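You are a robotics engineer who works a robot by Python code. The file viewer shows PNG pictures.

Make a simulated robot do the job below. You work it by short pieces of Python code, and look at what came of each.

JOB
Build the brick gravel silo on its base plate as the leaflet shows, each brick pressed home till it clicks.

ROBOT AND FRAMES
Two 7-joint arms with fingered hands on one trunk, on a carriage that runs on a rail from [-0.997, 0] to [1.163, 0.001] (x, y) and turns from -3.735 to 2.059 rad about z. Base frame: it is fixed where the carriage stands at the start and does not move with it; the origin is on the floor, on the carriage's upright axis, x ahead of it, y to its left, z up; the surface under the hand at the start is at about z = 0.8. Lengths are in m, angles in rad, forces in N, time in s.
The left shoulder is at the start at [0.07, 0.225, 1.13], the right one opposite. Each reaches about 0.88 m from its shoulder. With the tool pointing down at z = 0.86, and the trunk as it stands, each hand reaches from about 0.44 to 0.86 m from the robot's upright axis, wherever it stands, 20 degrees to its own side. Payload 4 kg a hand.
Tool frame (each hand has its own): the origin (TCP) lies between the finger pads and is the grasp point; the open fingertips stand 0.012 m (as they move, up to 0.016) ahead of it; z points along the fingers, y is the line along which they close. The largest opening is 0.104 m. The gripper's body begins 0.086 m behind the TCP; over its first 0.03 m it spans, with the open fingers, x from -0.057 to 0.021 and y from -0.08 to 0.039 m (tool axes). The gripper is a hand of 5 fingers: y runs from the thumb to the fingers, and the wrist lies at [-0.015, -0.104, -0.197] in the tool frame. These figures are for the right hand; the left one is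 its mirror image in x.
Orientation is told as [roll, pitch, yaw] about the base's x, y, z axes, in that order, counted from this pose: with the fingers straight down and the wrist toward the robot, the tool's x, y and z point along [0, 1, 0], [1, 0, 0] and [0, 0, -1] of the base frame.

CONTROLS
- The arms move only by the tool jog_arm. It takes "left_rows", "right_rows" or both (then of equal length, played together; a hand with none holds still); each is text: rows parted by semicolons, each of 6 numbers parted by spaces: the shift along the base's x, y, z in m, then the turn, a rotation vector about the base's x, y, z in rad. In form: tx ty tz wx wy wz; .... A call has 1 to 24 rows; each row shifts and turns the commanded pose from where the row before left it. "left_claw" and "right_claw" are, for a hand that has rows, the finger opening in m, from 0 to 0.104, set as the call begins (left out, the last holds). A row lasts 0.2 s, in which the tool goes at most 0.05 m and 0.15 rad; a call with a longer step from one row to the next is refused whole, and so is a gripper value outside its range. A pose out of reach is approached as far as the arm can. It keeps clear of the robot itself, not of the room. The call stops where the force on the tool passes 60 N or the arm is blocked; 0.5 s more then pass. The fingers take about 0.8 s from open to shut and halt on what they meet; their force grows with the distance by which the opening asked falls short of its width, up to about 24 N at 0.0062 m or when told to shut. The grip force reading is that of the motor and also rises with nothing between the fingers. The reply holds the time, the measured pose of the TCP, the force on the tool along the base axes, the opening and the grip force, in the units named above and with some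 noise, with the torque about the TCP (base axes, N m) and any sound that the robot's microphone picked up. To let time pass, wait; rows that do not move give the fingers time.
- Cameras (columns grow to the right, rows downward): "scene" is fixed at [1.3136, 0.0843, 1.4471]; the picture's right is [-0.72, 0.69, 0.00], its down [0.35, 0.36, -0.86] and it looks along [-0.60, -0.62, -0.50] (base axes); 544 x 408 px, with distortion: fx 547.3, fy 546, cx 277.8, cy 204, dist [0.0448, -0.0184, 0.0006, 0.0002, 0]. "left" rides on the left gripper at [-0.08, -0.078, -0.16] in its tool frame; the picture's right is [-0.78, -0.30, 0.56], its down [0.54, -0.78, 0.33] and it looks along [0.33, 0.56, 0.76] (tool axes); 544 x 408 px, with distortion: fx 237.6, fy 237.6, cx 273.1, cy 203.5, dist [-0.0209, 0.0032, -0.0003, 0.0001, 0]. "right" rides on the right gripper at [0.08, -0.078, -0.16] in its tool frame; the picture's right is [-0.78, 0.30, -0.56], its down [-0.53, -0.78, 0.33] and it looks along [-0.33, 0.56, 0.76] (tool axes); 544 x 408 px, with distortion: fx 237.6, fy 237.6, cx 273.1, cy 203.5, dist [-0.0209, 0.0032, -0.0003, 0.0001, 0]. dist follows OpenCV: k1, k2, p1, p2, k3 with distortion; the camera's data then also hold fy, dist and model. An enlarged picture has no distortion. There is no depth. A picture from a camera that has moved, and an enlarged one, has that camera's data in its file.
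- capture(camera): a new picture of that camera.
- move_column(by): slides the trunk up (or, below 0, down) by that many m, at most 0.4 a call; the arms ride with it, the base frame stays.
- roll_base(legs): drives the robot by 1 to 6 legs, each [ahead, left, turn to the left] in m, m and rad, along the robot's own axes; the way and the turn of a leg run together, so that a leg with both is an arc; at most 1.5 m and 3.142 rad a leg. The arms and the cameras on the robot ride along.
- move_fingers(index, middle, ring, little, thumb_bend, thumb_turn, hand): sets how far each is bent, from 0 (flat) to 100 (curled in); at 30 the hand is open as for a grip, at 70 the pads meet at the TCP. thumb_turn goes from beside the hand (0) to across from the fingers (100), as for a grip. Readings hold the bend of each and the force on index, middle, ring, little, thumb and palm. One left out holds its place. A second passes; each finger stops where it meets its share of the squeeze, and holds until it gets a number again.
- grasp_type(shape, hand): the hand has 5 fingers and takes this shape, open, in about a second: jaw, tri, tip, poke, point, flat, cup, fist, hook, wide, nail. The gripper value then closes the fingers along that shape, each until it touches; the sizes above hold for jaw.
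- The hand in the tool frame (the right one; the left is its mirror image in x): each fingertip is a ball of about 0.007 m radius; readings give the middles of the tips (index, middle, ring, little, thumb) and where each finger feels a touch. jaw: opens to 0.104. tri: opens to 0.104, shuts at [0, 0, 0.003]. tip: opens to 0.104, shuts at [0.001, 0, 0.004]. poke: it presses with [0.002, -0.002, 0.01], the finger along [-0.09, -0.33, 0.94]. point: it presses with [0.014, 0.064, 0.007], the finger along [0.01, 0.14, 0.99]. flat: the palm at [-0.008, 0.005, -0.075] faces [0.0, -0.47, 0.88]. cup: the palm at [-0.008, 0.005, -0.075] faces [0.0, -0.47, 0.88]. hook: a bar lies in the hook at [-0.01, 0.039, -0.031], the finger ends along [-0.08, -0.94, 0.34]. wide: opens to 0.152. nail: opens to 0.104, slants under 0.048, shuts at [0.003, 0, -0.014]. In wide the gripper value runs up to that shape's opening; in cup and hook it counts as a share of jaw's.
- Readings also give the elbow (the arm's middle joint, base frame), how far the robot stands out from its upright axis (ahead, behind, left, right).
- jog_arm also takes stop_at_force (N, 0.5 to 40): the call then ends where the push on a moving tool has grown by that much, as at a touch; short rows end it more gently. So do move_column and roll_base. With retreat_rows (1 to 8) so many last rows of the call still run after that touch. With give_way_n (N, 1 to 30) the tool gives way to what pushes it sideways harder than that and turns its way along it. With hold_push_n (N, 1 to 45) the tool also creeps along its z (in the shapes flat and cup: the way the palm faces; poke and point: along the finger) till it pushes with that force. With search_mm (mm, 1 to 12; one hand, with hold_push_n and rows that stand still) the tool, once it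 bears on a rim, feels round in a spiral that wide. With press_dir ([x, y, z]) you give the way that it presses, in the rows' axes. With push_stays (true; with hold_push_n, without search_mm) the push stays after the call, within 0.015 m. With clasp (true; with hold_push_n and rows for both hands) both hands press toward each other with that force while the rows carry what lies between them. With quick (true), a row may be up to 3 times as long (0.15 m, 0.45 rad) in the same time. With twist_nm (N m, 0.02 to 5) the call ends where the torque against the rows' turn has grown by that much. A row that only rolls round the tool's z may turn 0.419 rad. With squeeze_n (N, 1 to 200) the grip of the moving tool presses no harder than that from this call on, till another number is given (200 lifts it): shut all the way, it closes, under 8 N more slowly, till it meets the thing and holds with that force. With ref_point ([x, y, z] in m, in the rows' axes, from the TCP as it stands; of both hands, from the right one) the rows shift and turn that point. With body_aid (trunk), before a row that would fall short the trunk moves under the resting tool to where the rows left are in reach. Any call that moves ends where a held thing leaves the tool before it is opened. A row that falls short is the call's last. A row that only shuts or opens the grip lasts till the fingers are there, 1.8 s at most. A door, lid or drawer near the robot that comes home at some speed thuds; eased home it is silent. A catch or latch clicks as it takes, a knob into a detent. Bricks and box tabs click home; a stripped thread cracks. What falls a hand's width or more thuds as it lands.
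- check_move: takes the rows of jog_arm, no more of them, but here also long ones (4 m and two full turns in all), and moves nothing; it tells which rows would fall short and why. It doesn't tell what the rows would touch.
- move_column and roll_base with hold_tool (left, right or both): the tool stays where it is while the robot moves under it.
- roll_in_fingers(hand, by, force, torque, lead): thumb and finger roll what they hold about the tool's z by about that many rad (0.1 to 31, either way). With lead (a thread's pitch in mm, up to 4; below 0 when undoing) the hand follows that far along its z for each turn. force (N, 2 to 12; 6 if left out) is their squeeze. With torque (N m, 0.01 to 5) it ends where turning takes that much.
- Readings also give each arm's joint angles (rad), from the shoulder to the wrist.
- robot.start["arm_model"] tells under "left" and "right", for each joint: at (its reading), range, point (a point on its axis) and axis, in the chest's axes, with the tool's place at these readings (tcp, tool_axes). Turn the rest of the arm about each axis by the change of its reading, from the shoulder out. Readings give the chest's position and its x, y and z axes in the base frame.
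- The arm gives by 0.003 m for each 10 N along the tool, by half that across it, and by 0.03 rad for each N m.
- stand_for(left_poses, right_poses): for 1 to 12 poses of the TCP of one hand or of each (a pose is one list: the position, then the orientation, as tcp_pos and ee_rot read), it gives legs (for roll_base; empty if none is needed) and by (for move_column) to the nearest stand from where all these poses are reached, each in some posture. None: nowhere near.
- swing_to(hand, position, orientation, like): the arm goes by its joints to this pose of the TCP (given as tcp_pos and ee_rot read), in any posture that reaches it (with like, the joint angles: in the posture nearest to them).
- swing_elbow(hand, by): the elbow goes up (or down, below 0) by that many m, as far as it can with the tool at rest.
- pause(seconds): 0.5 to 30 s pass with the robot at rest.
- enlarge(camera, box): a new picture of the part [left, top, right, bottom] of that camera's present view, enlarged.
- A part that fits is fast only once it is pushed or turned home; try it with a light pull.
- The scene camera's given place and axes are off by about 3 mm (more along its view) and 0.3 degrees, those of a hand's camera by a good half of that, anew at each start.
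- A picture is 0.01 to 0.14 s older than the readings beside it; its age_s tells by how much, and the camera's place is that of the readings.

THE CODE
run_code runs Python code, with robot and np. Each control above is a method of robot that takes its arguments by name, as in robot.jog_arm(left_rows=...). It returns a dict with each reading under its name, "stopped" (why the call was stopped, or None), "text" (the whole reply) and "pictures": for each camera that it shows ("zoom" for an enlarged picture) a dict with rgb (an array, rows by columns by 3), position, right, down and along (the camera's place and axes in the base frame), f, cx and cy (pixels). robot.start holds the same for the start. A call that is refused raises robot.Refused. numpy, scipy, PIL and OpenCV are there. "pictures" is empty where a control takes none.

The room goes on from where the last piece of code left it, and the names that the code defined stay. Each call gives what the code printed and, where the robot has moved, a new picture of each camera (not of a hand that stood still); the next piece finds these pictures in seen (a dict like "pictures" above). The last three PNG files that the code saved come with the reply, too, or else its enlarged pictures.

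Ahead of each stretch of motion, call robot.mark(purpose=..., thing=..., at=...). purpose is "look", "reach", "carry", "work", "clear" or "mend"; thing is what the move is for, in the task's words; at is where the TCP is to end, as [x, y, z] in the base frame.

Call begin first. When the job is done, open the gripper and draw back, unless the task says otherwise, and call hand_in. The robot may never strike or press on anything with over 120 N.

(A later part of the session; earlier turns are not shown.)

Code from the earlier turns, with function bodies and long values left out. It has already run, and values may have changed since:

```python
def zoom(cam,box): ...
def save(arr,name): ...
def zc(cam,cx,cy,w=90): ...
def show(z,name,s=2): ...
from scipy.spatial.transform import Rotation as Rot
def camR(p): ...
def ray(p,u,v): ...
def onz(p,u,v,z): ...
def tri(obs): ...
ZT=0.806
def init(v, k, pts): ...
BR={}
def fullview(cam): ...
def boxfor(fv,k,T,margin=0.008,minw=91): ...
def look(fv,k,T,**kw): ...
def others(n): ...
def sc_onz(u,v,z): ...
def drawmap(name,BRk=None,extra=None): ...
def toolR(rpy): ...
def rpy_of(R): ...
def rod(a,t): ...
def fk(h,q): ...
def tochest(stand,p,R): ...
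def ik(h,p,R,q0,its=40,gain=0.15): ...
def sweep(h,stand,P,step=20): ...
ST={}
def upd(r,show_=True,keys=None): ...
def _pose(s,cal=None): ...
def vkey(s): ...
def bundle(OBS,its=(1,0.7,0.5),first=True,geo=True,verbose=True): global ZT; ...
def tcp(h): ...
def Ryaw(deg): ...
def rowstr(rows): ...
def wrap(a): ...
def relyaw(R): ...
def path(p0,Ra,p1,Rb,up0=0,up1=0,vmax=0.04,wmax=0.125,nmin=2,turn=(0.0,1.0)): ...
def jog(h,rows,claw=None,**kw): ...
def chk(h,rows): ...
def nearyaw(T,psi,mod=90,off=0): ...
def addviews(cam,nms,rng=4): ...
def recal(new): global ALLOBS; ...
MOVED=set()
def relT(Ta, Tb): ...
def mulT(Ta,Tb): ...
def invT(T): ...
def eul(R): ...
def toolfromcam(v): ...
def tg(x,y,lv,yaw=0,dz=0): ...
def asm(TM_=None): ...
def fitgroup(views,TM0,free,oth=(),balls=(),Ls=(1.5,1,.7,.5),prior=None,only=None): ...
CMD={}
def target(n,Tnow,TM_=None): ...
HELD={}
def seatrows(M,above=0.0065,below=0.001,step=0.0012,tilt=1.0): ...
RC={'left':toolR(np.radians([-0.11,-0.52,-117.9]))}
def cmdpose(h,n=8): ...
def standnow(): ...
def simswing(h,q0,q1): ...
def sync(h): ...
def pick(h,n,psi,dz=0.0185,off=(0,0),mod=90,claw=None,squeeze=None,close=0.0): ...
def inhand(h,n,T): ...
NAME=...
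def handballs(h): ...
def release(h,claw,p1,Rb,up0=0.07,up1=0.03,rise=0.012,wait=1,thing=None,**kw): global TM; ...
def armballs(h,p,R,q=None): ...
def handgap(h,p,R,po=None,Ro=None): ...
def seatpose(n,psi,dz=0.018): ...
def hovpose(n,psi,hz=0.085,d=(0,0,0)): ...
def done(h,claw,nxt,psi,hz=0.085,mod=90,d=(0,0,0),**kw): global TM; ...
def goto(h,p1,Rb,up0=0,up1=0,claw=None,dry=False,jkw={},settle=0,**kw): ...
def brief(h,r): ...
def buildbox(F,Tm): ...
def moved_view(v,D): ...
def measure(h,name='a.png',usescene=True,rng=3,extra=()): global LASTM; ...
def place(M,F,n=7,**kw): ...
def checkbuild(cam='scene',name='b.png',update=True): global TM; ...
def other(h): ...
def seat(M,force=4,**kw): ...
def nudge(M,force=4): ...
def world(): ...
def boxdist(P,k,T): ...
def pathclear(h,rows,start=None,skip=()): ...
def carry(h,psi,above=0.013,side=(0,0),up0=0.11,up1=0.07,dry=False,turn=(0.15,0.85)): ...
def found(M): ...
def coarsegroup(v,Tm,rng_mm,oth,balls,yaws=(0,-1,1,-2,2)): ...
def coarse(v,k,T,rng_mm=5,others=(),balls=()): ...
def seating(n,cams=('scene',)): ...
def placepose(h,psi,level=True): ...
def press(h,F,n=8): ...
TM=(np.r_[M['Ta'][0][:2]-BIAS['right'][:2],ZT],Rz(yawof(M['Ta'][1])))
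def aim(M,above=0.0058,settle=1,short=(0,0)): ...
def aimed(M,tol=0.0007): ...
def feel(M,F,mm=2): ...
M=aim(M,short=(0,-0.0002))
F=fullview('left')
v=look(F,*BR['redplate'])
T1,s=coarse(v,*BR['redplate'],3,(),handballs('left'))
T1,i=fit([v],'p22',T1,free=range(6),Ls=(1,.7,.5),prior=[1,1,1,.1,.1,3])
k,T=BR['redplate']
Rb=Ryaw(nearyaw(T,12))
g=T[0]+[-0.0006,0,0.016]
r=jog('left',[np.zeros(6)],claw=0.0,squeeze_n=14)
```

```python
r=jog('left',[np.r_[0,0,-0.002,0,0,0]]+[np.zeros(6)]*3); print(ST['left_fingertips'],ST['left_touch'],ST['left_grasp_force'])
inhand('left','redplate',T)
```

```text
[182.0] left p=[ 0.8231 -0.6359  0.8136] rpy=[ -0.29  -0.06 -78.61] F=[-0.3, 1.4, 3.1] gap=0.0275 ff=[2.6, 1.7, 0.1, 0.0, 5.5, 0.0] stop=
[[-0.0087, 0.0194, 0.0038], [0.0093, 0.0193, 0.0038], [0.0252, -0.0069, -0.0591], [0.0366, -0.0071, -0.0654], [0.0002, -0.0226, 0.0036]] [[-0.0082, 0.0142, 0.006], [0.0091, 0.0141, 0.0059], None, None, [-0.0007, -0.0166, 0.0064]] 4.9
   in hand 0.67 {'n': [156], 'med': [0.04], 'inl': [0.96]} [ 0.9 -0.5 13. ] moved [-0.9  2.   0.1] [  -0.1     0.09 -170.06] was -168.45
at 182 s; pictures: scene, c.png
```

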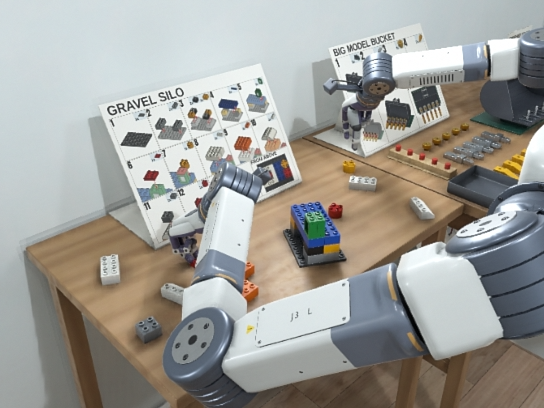

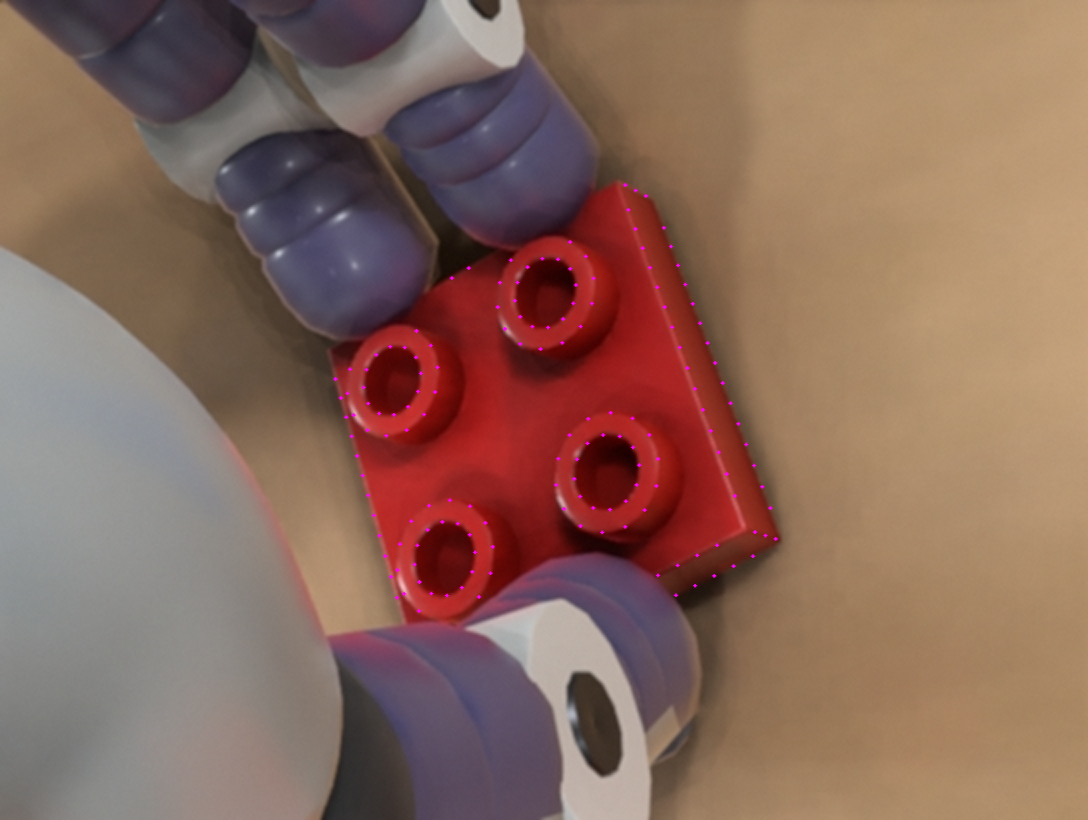

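```python
p,Rb=placepose('left',-30); robot.mark(purpose='carry',thing=NAME['redplate'],at=p.round(3).tolist())
Tr0=HELD['left'][1]
r=jog('left',[np.r_[0,0,0.004,0,0,0],np.r_[0,0,0.006,0,0,0],np.zeros(6),np.zeros(6)]); print(ST['left_fingertips'],ST['left_touch'],ST['left_grasp_force'])
inhand('left','redplate',mulT(tcp('left'),Tr0))
```

```text
[183.3] left p=[ 0.8241 -0.6379  0.8207] rpy=[ -0.29  -0.06 -78.61] F=[0.6, 0.1, 1.4] gap=0.0101 ff=[0.7, 1.2, 0.0, 0.0, 1.0, 0.1] stop=stopped in row 4 (left hand): the held thing left the tool; the commanded pose is now the 
[[-0.0096, 0.0108, 0.0049], [0.0088, 0.0121, 0.0043], [0.0251, -0.0071, -0.0549], [0.0357, -0.0078, -0.0605], [0.0008, -0.0146, 0.0035]] [[-0.0092, 0.0084, 0.0094], [0.0079, 0.0091, 0.0093], None, None, [0.0065, -0.0153, 0.0111]] 2.1
   in hand 0.28 {'n': [46], 'med': [0.054], 'inl': [0.57]} [ 0.3 -1.3 15. ] moved [-0.7  0.7 -2. ] [  -0.27   -1.31 -170.98] was -170.06
at 183 s; pictures: scene, left, c.png
```

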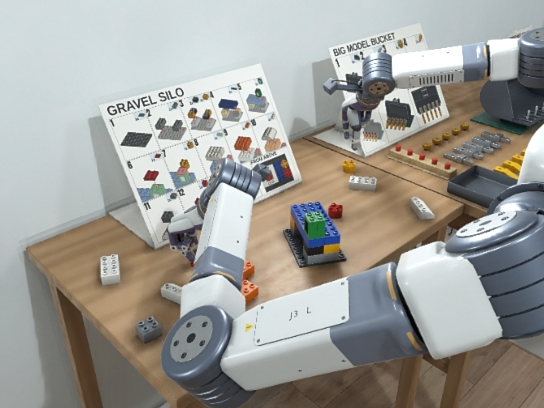

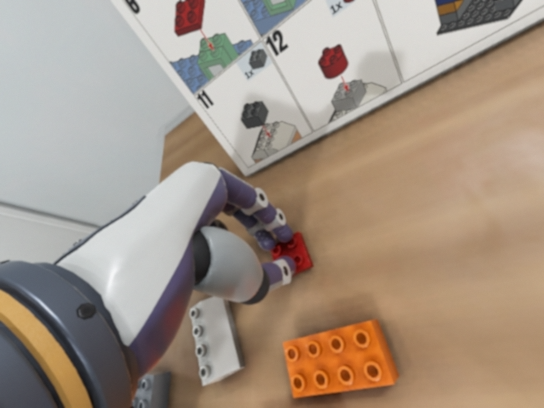

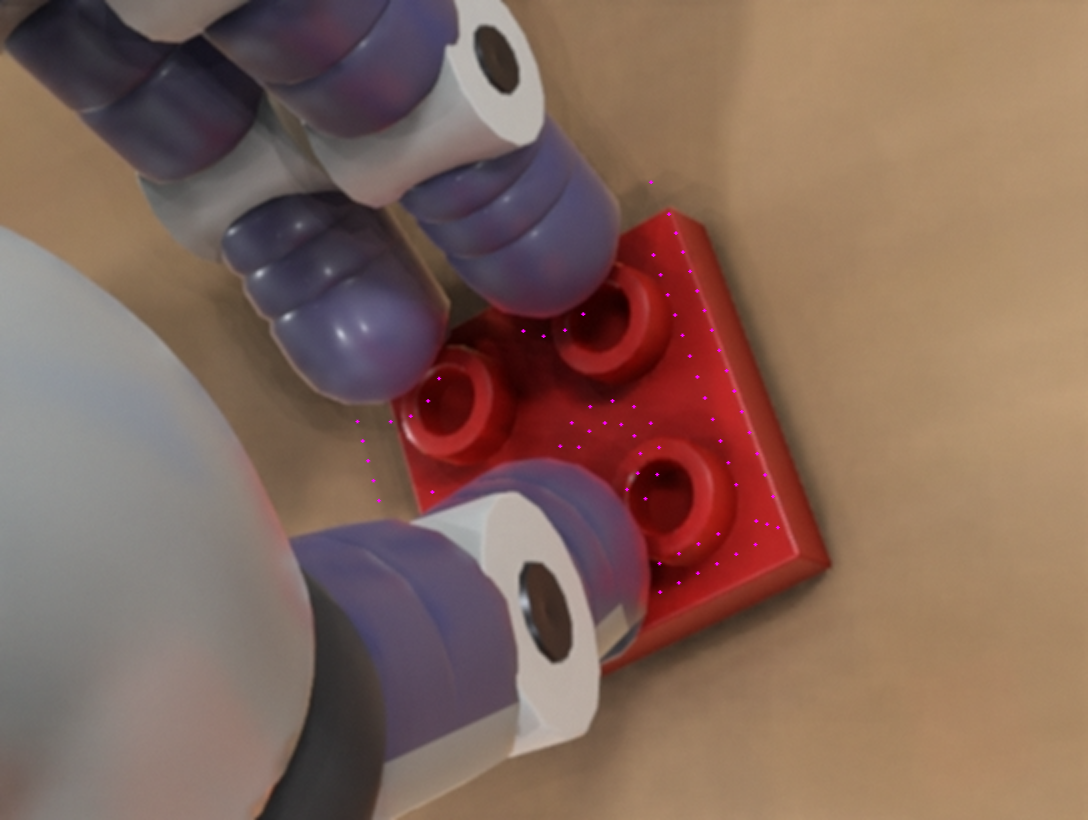

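```python
HELD['left']=None; MOVED.discard('redplate')
robot.mark(purpose='mend',thing=NAME['redplate'],at=(BR['redplate'][1][0]+[0,0,0.011]).round(3).tolist())
r=jog('left',[np.r_[0,0,0.012,0,0,0],np.r_[0,0,0.016,0,0,0]],claw=0.044)
r=upd(robot.grasp_type(shape='nail',hand='left')); brief('left',r); print(ST['left_fingertips'],ST['left_bend'])
F=fullview('left'); k,T=BR['redplate']; v=look(F,k,T,margin=0.015); best=None
for a in (-8,-4,0,4,8):
    T1,s=coarse(v,k,(T[0],Rz(np.radians(a))@T[1]),8,(),handballs('left'))
    if best is None or s>best[1]: best=(T1,s)
T1,i=fit([v],'p22',best[0],free=range(6),Ls=(1,.7,.5),prior=[1,1,1,.1,.1,3]); print(best[1],i,(T1[0]-T[0])*1e3,eul(T1[1]))
save(overlay(v,[(k,T1)]),'a.png'); Trp=T1
```

```text
[184.3] left p=[ 0.8246 -0.6376  0.8468] rpy=[ -0.29   0.   -78.61] F=[-0.4, -0.5, 0.7] gap=0.0417 ff=[0.0, 0.0, 0.0, 0.0, 0.0, 0.1] stop=
[185.2] left p=[ 0.8246 -0.6378  0.8467] rpy=[ -0.29   0.   -78.61] F=[0.2, 0.5, 0.2] gap=0.0975 ff=[0.0, 0.0, 0.0, 0.1, 0.0, 0.1] stop=
[[-0.0008, 0.057, 0.0031], [0.0093, -0.0035, -0.0444], [0.0251, -0.0071, -0.0549], [0.0357, -0.0078, -0.0605], [-0.0005, -0.0576, 0.0021]] [31.0, 91.0, 95.0, 96.0, 33.0, 97.0]
0.6923495103835234 {'n': [198], 'med': [0.054], 'inl': [0.96]} [-0.49785229  3.23211327 -0.39338844] [   0.     -0.01 -174.46]
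at 185 s; pictures: scene, left, a.png
```

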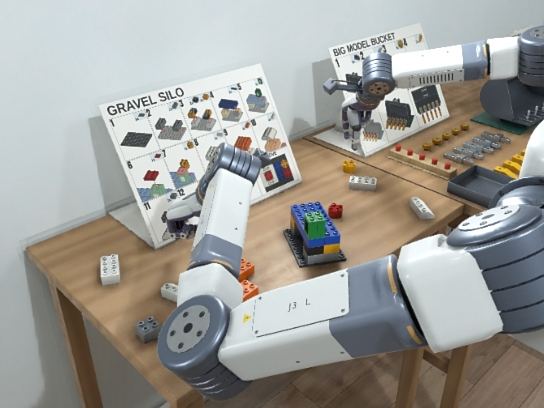

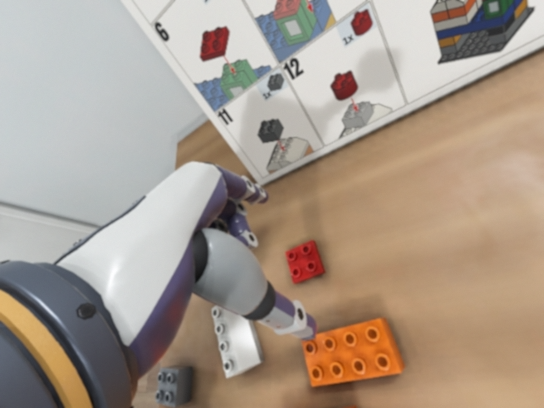

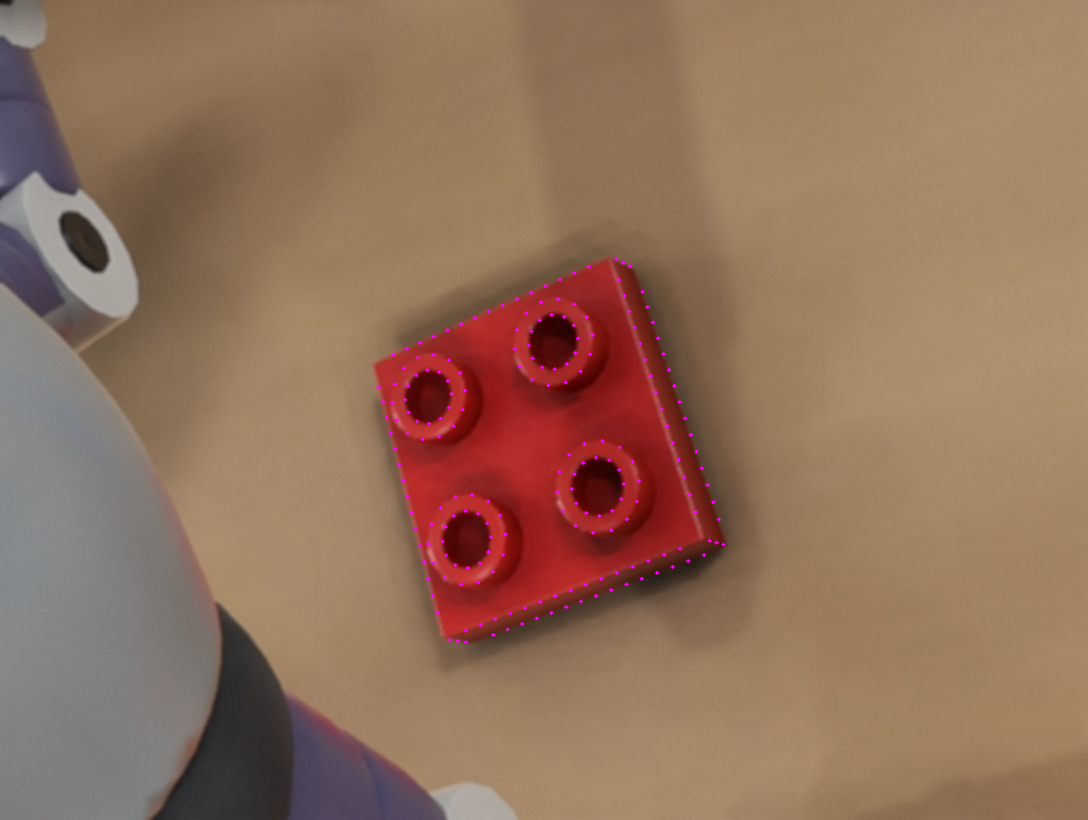

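```python
BR['redplate'][1]=pose(Trp[0][0]+0.0005,Trp[0][1],ZT,yawof(Trp[1])); k,T=BR['redplate']
Rb=Ryaw(nearyaw(T,6)); sync('left')
r=goto('left',T[0]+[0,0,0.028],Rb,claw=0.042,vmax=0.008,settle=2); print(ST['left_fingertips'],ST['left_bend'])
F=fullview('left'); v=look(F,k,(T[0]+[0,0,0.015],T[1]),margin=0.02); show({'rgb':v.rgb},'a.png')
F=fullview('right'); v=look(F,k,(T[0]+[0,0,0.02],T[1]),margin=0.03)
if v: show({'rgb':v.rgb},'b.png')
```

```text
[187.2] left p=[ 0.8252 -0.6348  0.8289] rpy=[ -0.23   0.06 -84.45] F=[0.0, -0.4, -0.5] gap=0.0427 ff=[0.1, 0.1, 0.1, 0.0, 0.0, 0.0] stop=
   off by mm [ 0.6 -0.8  0.4] deg [0.03 0.23 0.  ]
[[-0.0011, 0.0279, -0.014], [0.0095, -0.0043, -0.0469], [0.0248, -0.0076, -0.0565], [0.0366, -0.0074, -0.062], [-0.0009, -0.0288, -0.015]] [64.0, 93.0, 95.0, 96.0, 41.0, 100.0]
at 187 s; pictures: scene, left, a.png
```

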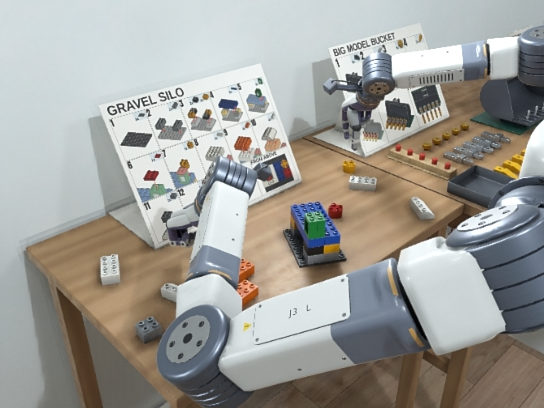

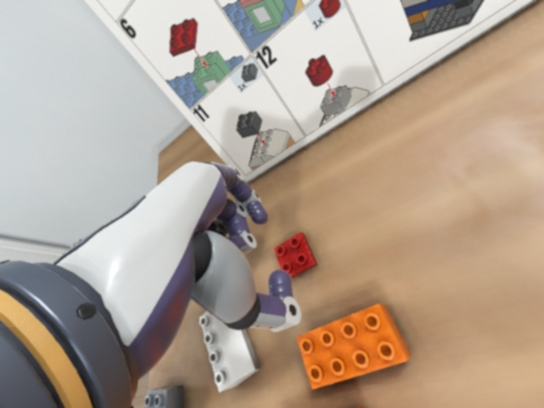

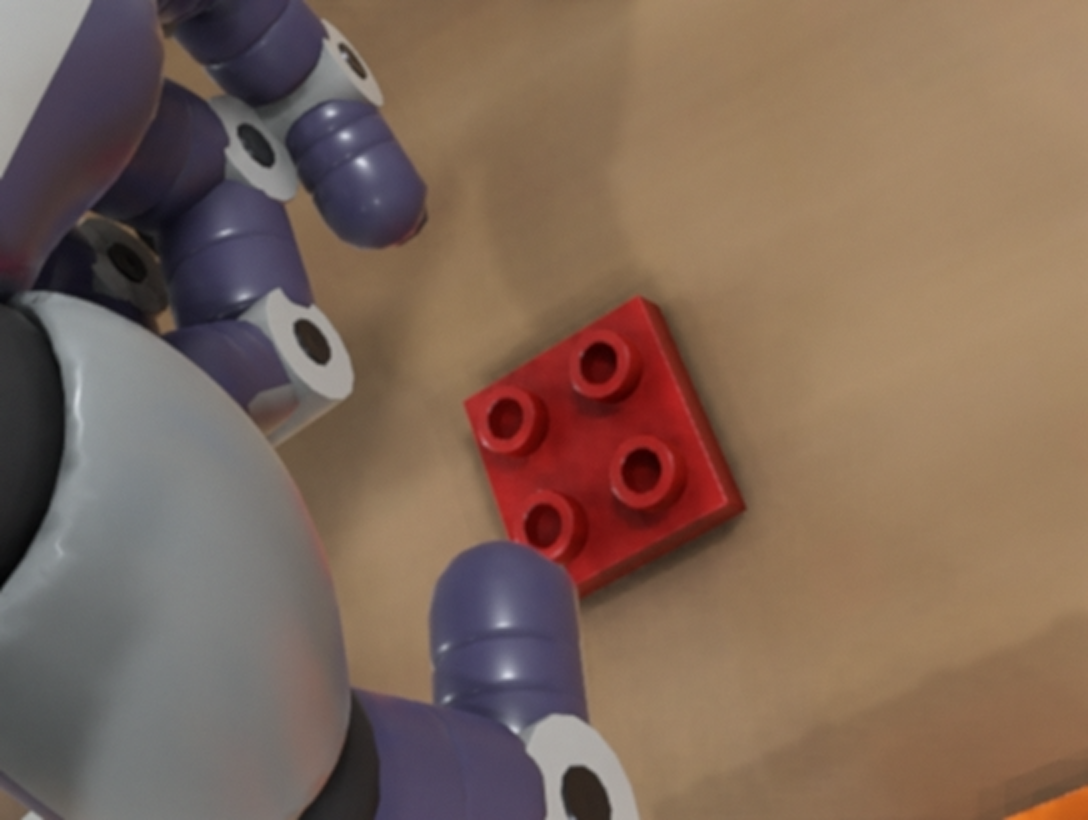

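```python
F=fullview('left'); v=View(zoom('left',[220,180,340,340]),'left'); show({'rgb':v.rgb},'a.png')
p,R=tcp('left')
def ontool(v,u,w,x):
    o,d=v.ray(u,w); o=R.T@(o-p); d=R.T@d; return o+d*(x-o[0])/d[0]
va=look(F,k,(T[0]+[0,0,0.015],T[1]),margin=0.02)
J=ontool(va,586/2,795/2,-0.0105); print('thumb joint',J.round(4),'index joint',ontool(va,349/2,55/2,-0.009).round(4),'middle',ontool(va,311/2,341/2,0.001).round(4))
Jc=np.r_[0,J[1:]]
for psi in (6,-84):
    Rb=Ryaw(nearyaw(T,psi)); g=T[0]+[0,0,-0.008]
    pts=np.array([Jc+[dx,0,0] for dx in(-0.006,0,0.006)]+[[0,-0.029,-0.015],[0,0.045,-0.025],[0.0,-0.055,-0.05],[0.02,0.0,-0.037]])@Rb.T+g
    print(psi,{n:round(float(boxdist(pts,*w).min()-0.009)*1e3,1) for n,w in world().items() if n!='redplate' and np.linalg.norm(w[1][0]-g)<0.15})
```

```text
thumb joint [-0.0105 -0.0516 -0.0254] index joint [-0.009   0.0421 -0.0203] middle [ 0.001   0.002  -0.0316]
6 {'slope1': 50.7, 'orange1': 1.0, 'orange2': 49.9}
-84 {'slope1': 18.3, 'orange1': 53.4, 'orange2': 96.9}
at 187 s; pictures: a.png
```

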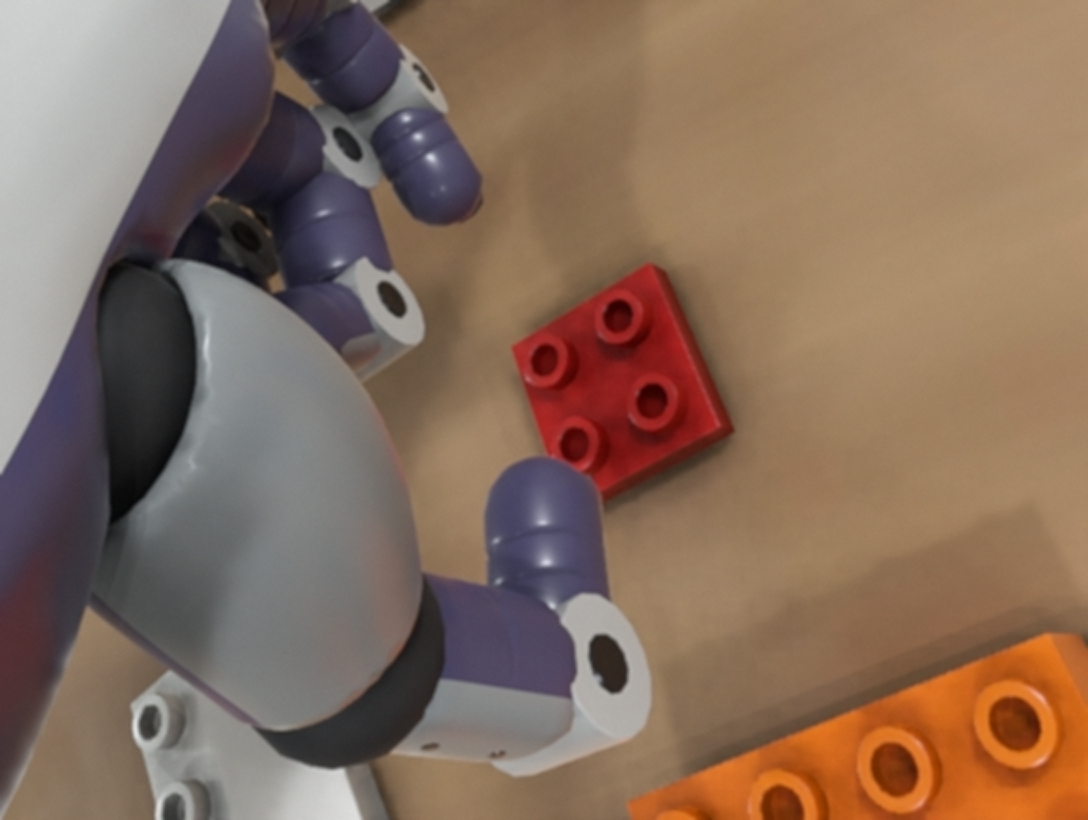

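```python
F=fullview('left'); v=look(F,k,T); T1,s=coarse(v,k,T,3,(),()); T1,i=fit([v],'p22',T1,free=range(6),Ls=(1,.7,.5),prior=[1,1,1,.1,.1,3]); print(s,i,(T1[0]-T[0])*1e3,eul(T1[1]))
p,R=tcp('left'); rel=R.T@(T1[0]-p); print('plate in tool',rel*1e3)
Rb=CMD['left'][1]; g=np.r_[(T[0][:2]+T1[0][:2])/2,ZT-0.0035]+Rb@[0.001,0.001,0]
r=goto('left',g,Rb,vmax=0.012,jkw={}); 
r=jog('left',[np.zeros(6)]*5,hold_push_n=3); CMD['left']=None; print(ST['left_fingertips'],ST.get('left_touch'))
```

```text
0.6755150502541226 {'n': [189], 'med': [0.031], 'inl': [0.92]} [-1.14185426  1.58299615 -0.82485902] [  -0.01   -0.   -174.39]
plate in tool [-1.35157342 -2.47421126 29.25258634]
[188.6] left p=[ 0.8251 -0.6341  0.796 ] rpy=[ -0.23   0.06 -84.45] F=[-0.1, -0.9, 0.5] gap=0.0422 ff=[0.0, 0.1, 0.1, 0.0, 0.1, 0.0] stop=
   off by mm [-0.1  0.  -1. ] deg [0.03 0.23 0.  ]
[189.9] left p=[ 0.8252 -0.6348  0.7924] rpy=[ -0.23  -0.06 -84.34] F=[0.2, 0.1, 3.6] gap=0.0423 ff=[2.8, 0.0, 0.0, 0.0, 0.5, 0.1] stop=
[[-0.0011, 0.0279, -0.014], [0.0095, -0.0043, -0.0469], [0.0245, -0.0063, -0.0549], [0.0366, -0.0074, -0.062], [-0.0009, -0.0288, -0.015]] [[-0.0051, 0.0256, -0.0073], None, None, None, [0.0024, -0.0225, -0.0069]]
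at 190 s; pictures: scene, left, 753_zoom.png
```

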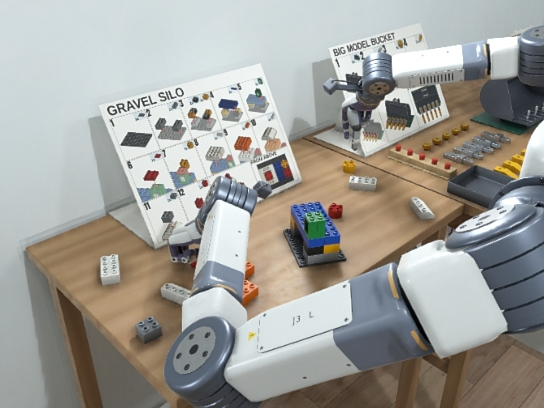

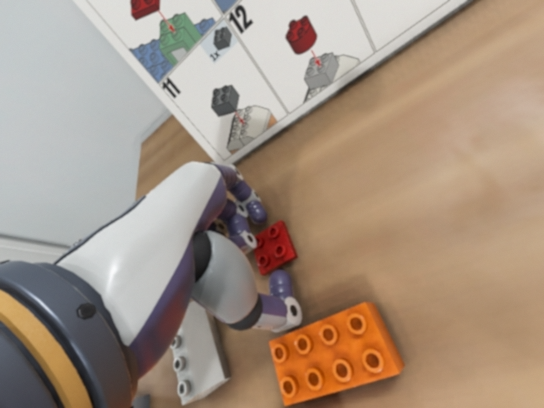

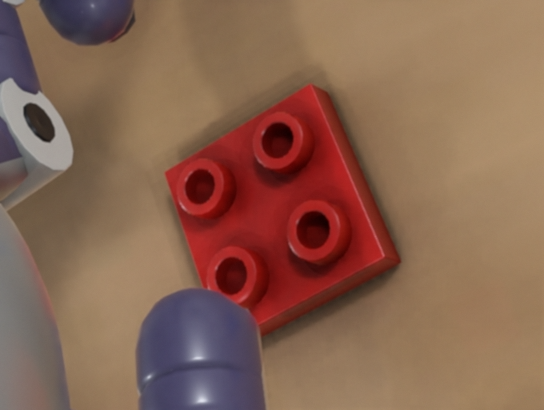

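```python
F=fullview('left'); v=look(F,k,T); T1,s=coarse(v,k,T,3,(),()); T1,i=fit([v],'p22',T1,free=range(6),Ls=(1,.7,.5),prior=[1,1,1,.1,.1,3]); p,R=tcp('left'); print('plate in tool',R.T@(T1[0]-p)*1e3)
r=jog('left',[np.zeros(6)]*7,claw=0.0,squeeze_n=5,hold_push_n=3); print(ST['left_fingertips'],ST.get('left_touch'),ST['left_grasp_force'])
_hb2=handballs
def handballs(h):
    if ST[h+'_shape']!='nail': return _hb2(h)
    p,R=tcp(h); t=np.array(ST[h+'_fingertips']); m=1 if h=='right' else -1; out=[]
    for a,b,r_ in ((t[0],t[0]+[0,0.015,-0.007],0.0085),(t[0]+[0,0.015,-0.007],[0,0.045,-0.05],0.01),(t[4],t[4]+[0,-0.023,-0.011],0.0095),(t[4]+[0,-0.023,-0.011],[0,-0.045,-0.055],0.011),([-0.009*m,0.002,-0.032],[-0.009*m,0.025,-0.036],0.01)):
        out+=[(p+R@(np.array(a)+(np.array(b)-a)*s),r_) for s in np.linspace(0,1,6)]
    return out+_hb2(h)[-5:]
MOVED.add('redplate'); inhand('left','redplate',T1)
```

```text
plate in tool [-1.43174817 -0.98074385 -6.91762207]
[192.3] left p=[ 0.825  -0.6346  0.7923] rpy=[  0.11   0.06 -84.45] F=[0.9, 0.3, 2.8] gap=0.0273 ff=[6.8, 0.0, 0.0, 0.1, 5.5, 0.0] stop=
[[-0.0015, 0.0198, -0.0138], [0.0088, -0.0029, -0.0571], [0.0248, -0.0058, -0.0643], [0.0361, -0.0055, -0.0684], [-0.0024, -0.0225, -0.0139]] [[-0.0011, 0.0148, -0.01], None, None, None, [0.0001, -0.017, -0.0116]] 5.1
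   in hand 0.65 {'n': [129], 'med': [0.037], 'inl': [0.98]} [-0.7 -0.2 -8.9] moved [ 0.6 -0.5  1.9] [   0.05    0.2  -175.02] was -174.42
at 192 s; pictures: scene, left, c.png
```

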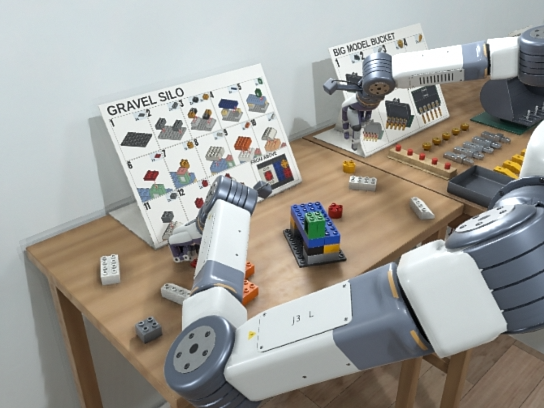

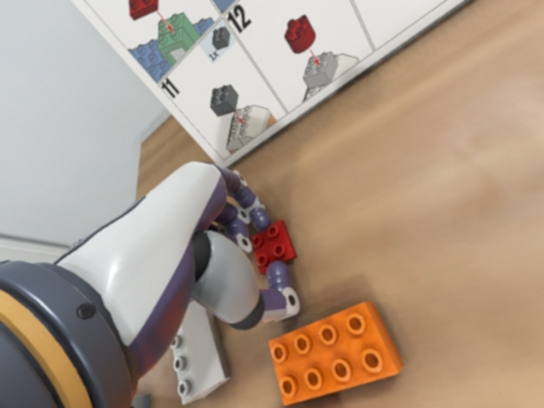

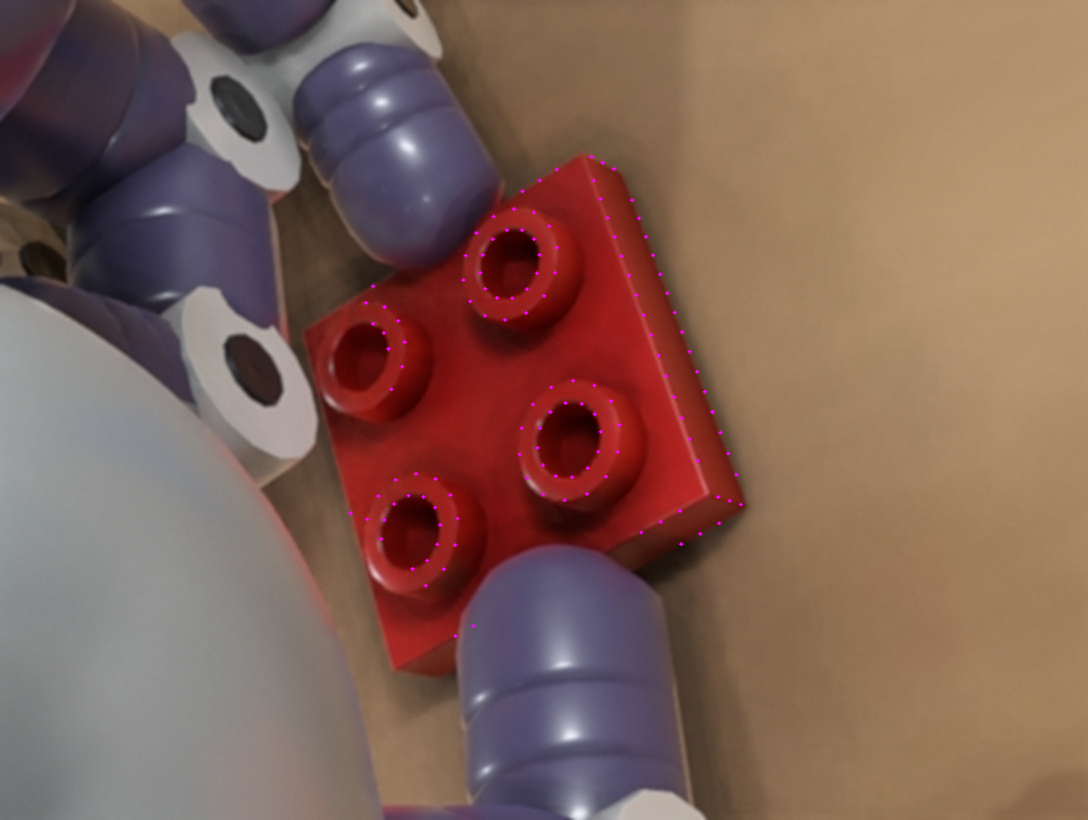

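```python
p,Rb=placepose('left',-30); robot.mark(purpose='carry',thing=NAME['redplate'],at=p.round(3).tolist())
Tr0=HELD['left'][1]
r=jog('left',[np.r_[0,0,0.008,0,0,0]]*2+[np.zeros(6)]); print(ST['left_fingertips'],ST['left_touch'],ST['left_grasp_force'])
if not r['stopped']: inhand('left','redplate',mulT(tcp('left'),Tr0))
```

```text
[193.1] left p=[ 0.8269 -0.6338  0.808 ] rpy=[  0.11   0.17 -84.4 ] F=[0.0, 0.2, -0.5] gap=0.0274 ff=[5.0, 0.0, 0.1, 0.0, 4.9, 0.1] stop=
[[-0.0015, 0.0198, -0.0138], [0.0088, -0.0029, -0.0571], [0.0254, -0.0048, -0.064], [0.0361, -0.0055, -0.0684], [-0.0024, -0.0225, -0.0139]] [[-0.0001, 0.015, -0.0098], None, None, None, [0.0004, -0.0154, -0.0099]] 4.7
   in hand 0.47 {'n': [148], 'med': [0.036], 'inl': [0.97]} [-1.5  0.6 -5.9] moved [-0.7 -0.9 -3.1] [   0.15    4.34 -174.89] was -174.96
at 193 s; pictures: scene, left, c.png
```

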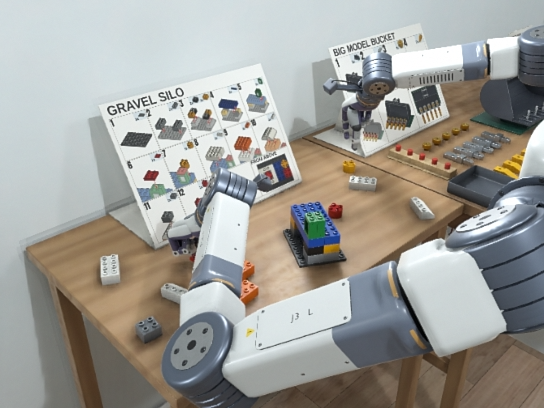

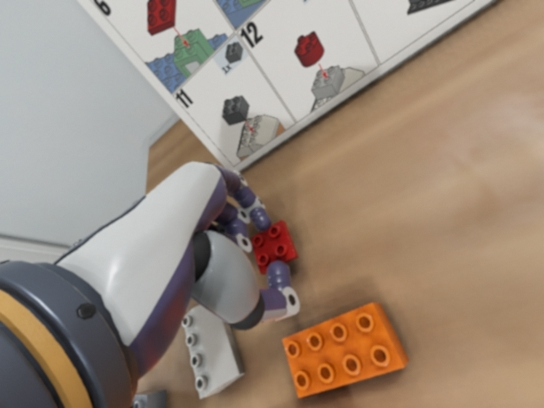

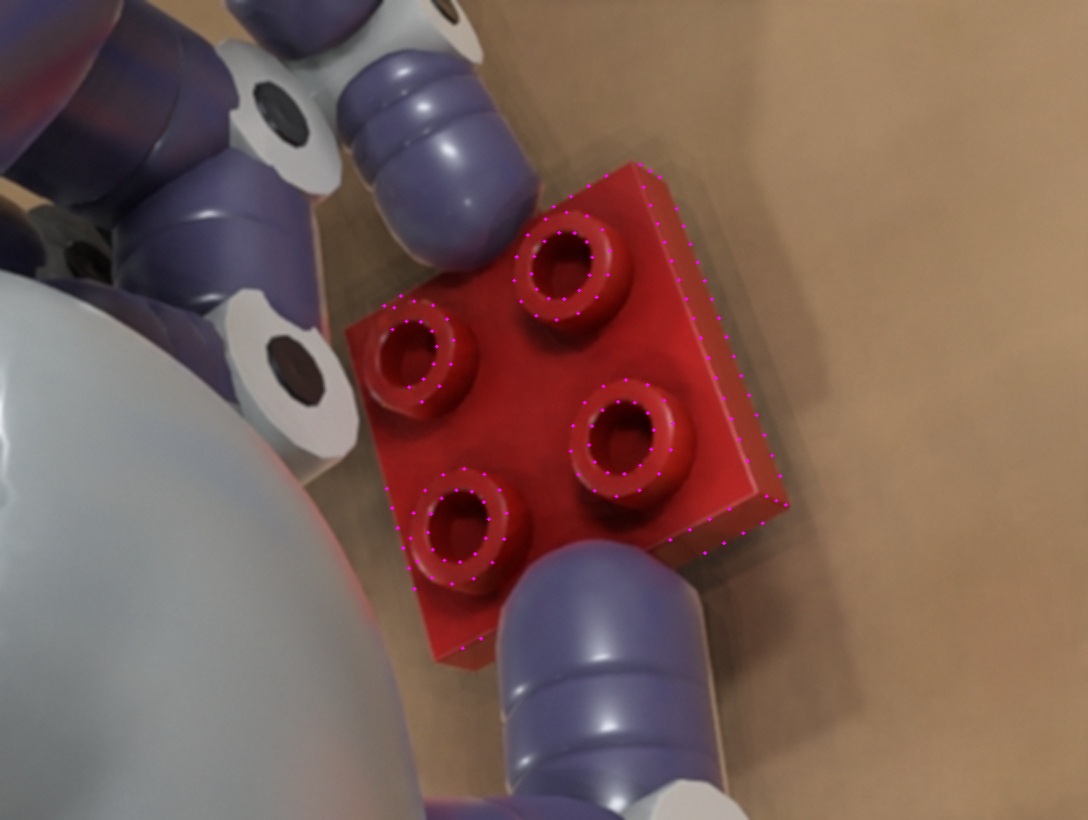

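```python
sync('left')
if carry('left',-30,above=0.011,up0=0.14,up1=0.05): print(ST['left_touch']); M=measure('left',rng=4)
```

```text
clearance hand-orange1:10 hand-orange1:24 hand-orange1:49 hand-orange1:73 hand-win1:90 win1:68 win1:47 win1:31 hand-win1:19 hand-win1:7
[195.5] left p=[ 0.66   -0.4949  0.9073] rpy=[  -4.47    0.11 -119.4 ] F=[-0.3, 0.4, 0.2] gap=0.0274 ff=[4.8, 0.0, 0.1, 0.0, 4.8, 0.1] stop=
   off by mm [ 0.2  0.2 -0.6] deg [-0.1   0.33 -0.2 ]
   q [0.962, 0.466, -0.965, 2.049, 0.787, -1.525, 0.731] elbow [1.0108, -0.3263, 0.9593]
[[0.0002, 0.0146, -0.0093], None, None, None, [-0.0001, -0.0156, -0.0103]]
 brick 0.73 {'n': [156], 'med': [0.043], 'inl': [0.97]} in hand [-1.9  1.2 -4.9] | build 0.54 {'n': 3256, 'med': 0.138, 'inl': 0.66} [-0.9 -0.8 -1. ] [-0.1  -0.12 60.37]
 hand to seat mm [ -0.03  -0.93 -10.3 ] deg [1.28 1.38 0.05] (along u,v [-0.84 -0.41] )
 scene 0.42 {'n': 1858, 'med': 0.103, 'inl': 0.78} 0.5 {'n': [76], 'med': [0.086], 'inl': [0.78]} differs mm [ 0.06 -0.06 -0.01] used
 both to seat mm [ -0.05  -0.85 -10.21] deg [1.36 1.45 0.07] (along u,v [-0.78 -0.36] )
at 196 s; pictures: scene, left, b.png, a.png
```

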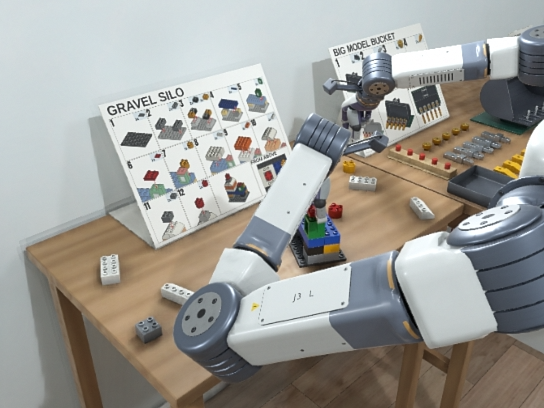

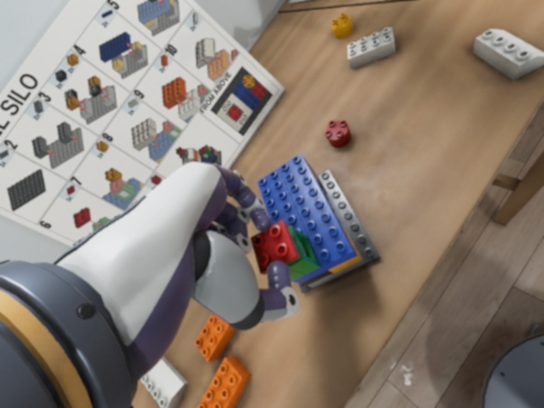

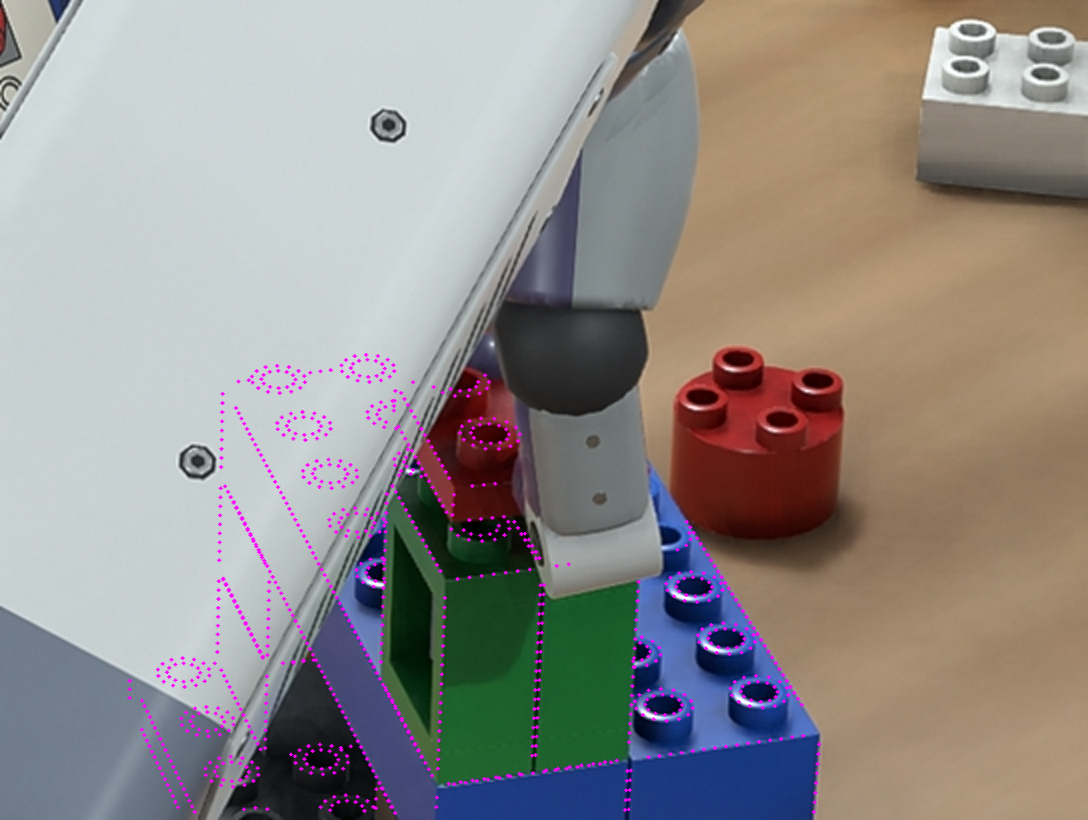

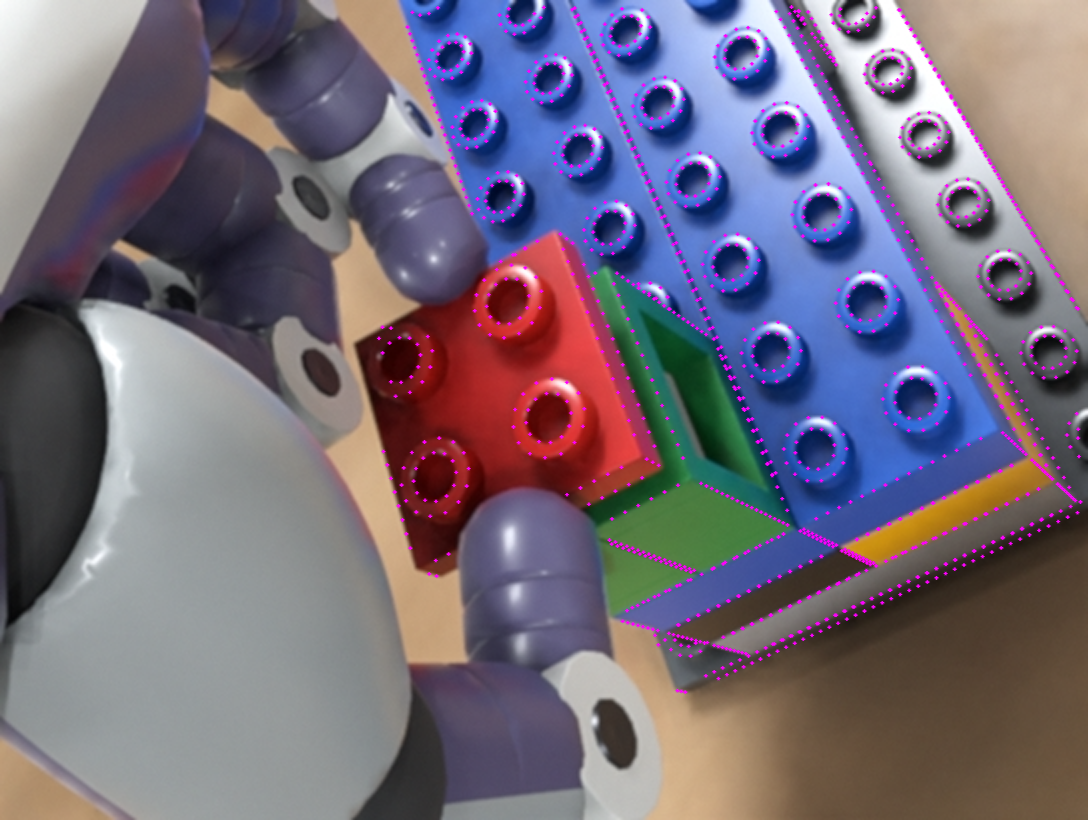

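```python
def feel(M,F,mm=2,**kw):
    h=M['h']; robot.mark(purpose='work',thing=NAME[HELD[h][0]],at=(tcp(h)[0]+M['d']).round(3).tolist())
    r=jog(h,[np.zeros(6)]*3,hold_push_n=F,search_mm=mm,press_dir=[0,0,-1],**kw); print('  ',r['stopped'],'| heard',r.get('heard'),ST[h+'_fingertips'],ST.get(h+'_touch'))
    measure(h,extra=[other(h)]); return 'click' in str(r.get('heard'))
M=aim(M,above=0.0055)
if aimed(M): ok=feel(M,17,squeeze_n=14)
```

```text
[196.2] left p=[ 0.6601 -0.4967  0.9015] rpy=[  -6.19    0.57 -119.35] F=[-1.1, -1.0, -0.1] gap=0.0274 ff=[4.8, 0.0, 0.0, 0.1, 4.8, 0.0] stop=
 brick 0.68 {'n': [140], 'med': [0.039], 'inl': [0.96]} in hand [-0.9 -1.1 -7.2] | build 0.55 {'n': 3221, 'med': 0.136, 'inl': 0.65} [ 0.3 -0.1 -0.6] [-0.08 -0.13 60.27]
 hand to seat mm [-1.22  0.28 -6.42] deg [0.07 0.14 0.1 ] (along u,v [-0.38  1.2 ] )
 scene 0.44 {'n': 1928, 'med': 0.102, 'inl': 0.78} 0.6 {'n': [78], 'med': [0.144], 'inl': [0.68]} differs mm [-0.16  0.15  0.03] used
 both to seat mm [-1.26  0.27 -6.48] deg [0.12 0.43 0.09] (along u,v [-0.4   1.24] )
right failed 'NoneType' object is not iterable
at 196 s; pictures: scene, left, b.png, a.png
```

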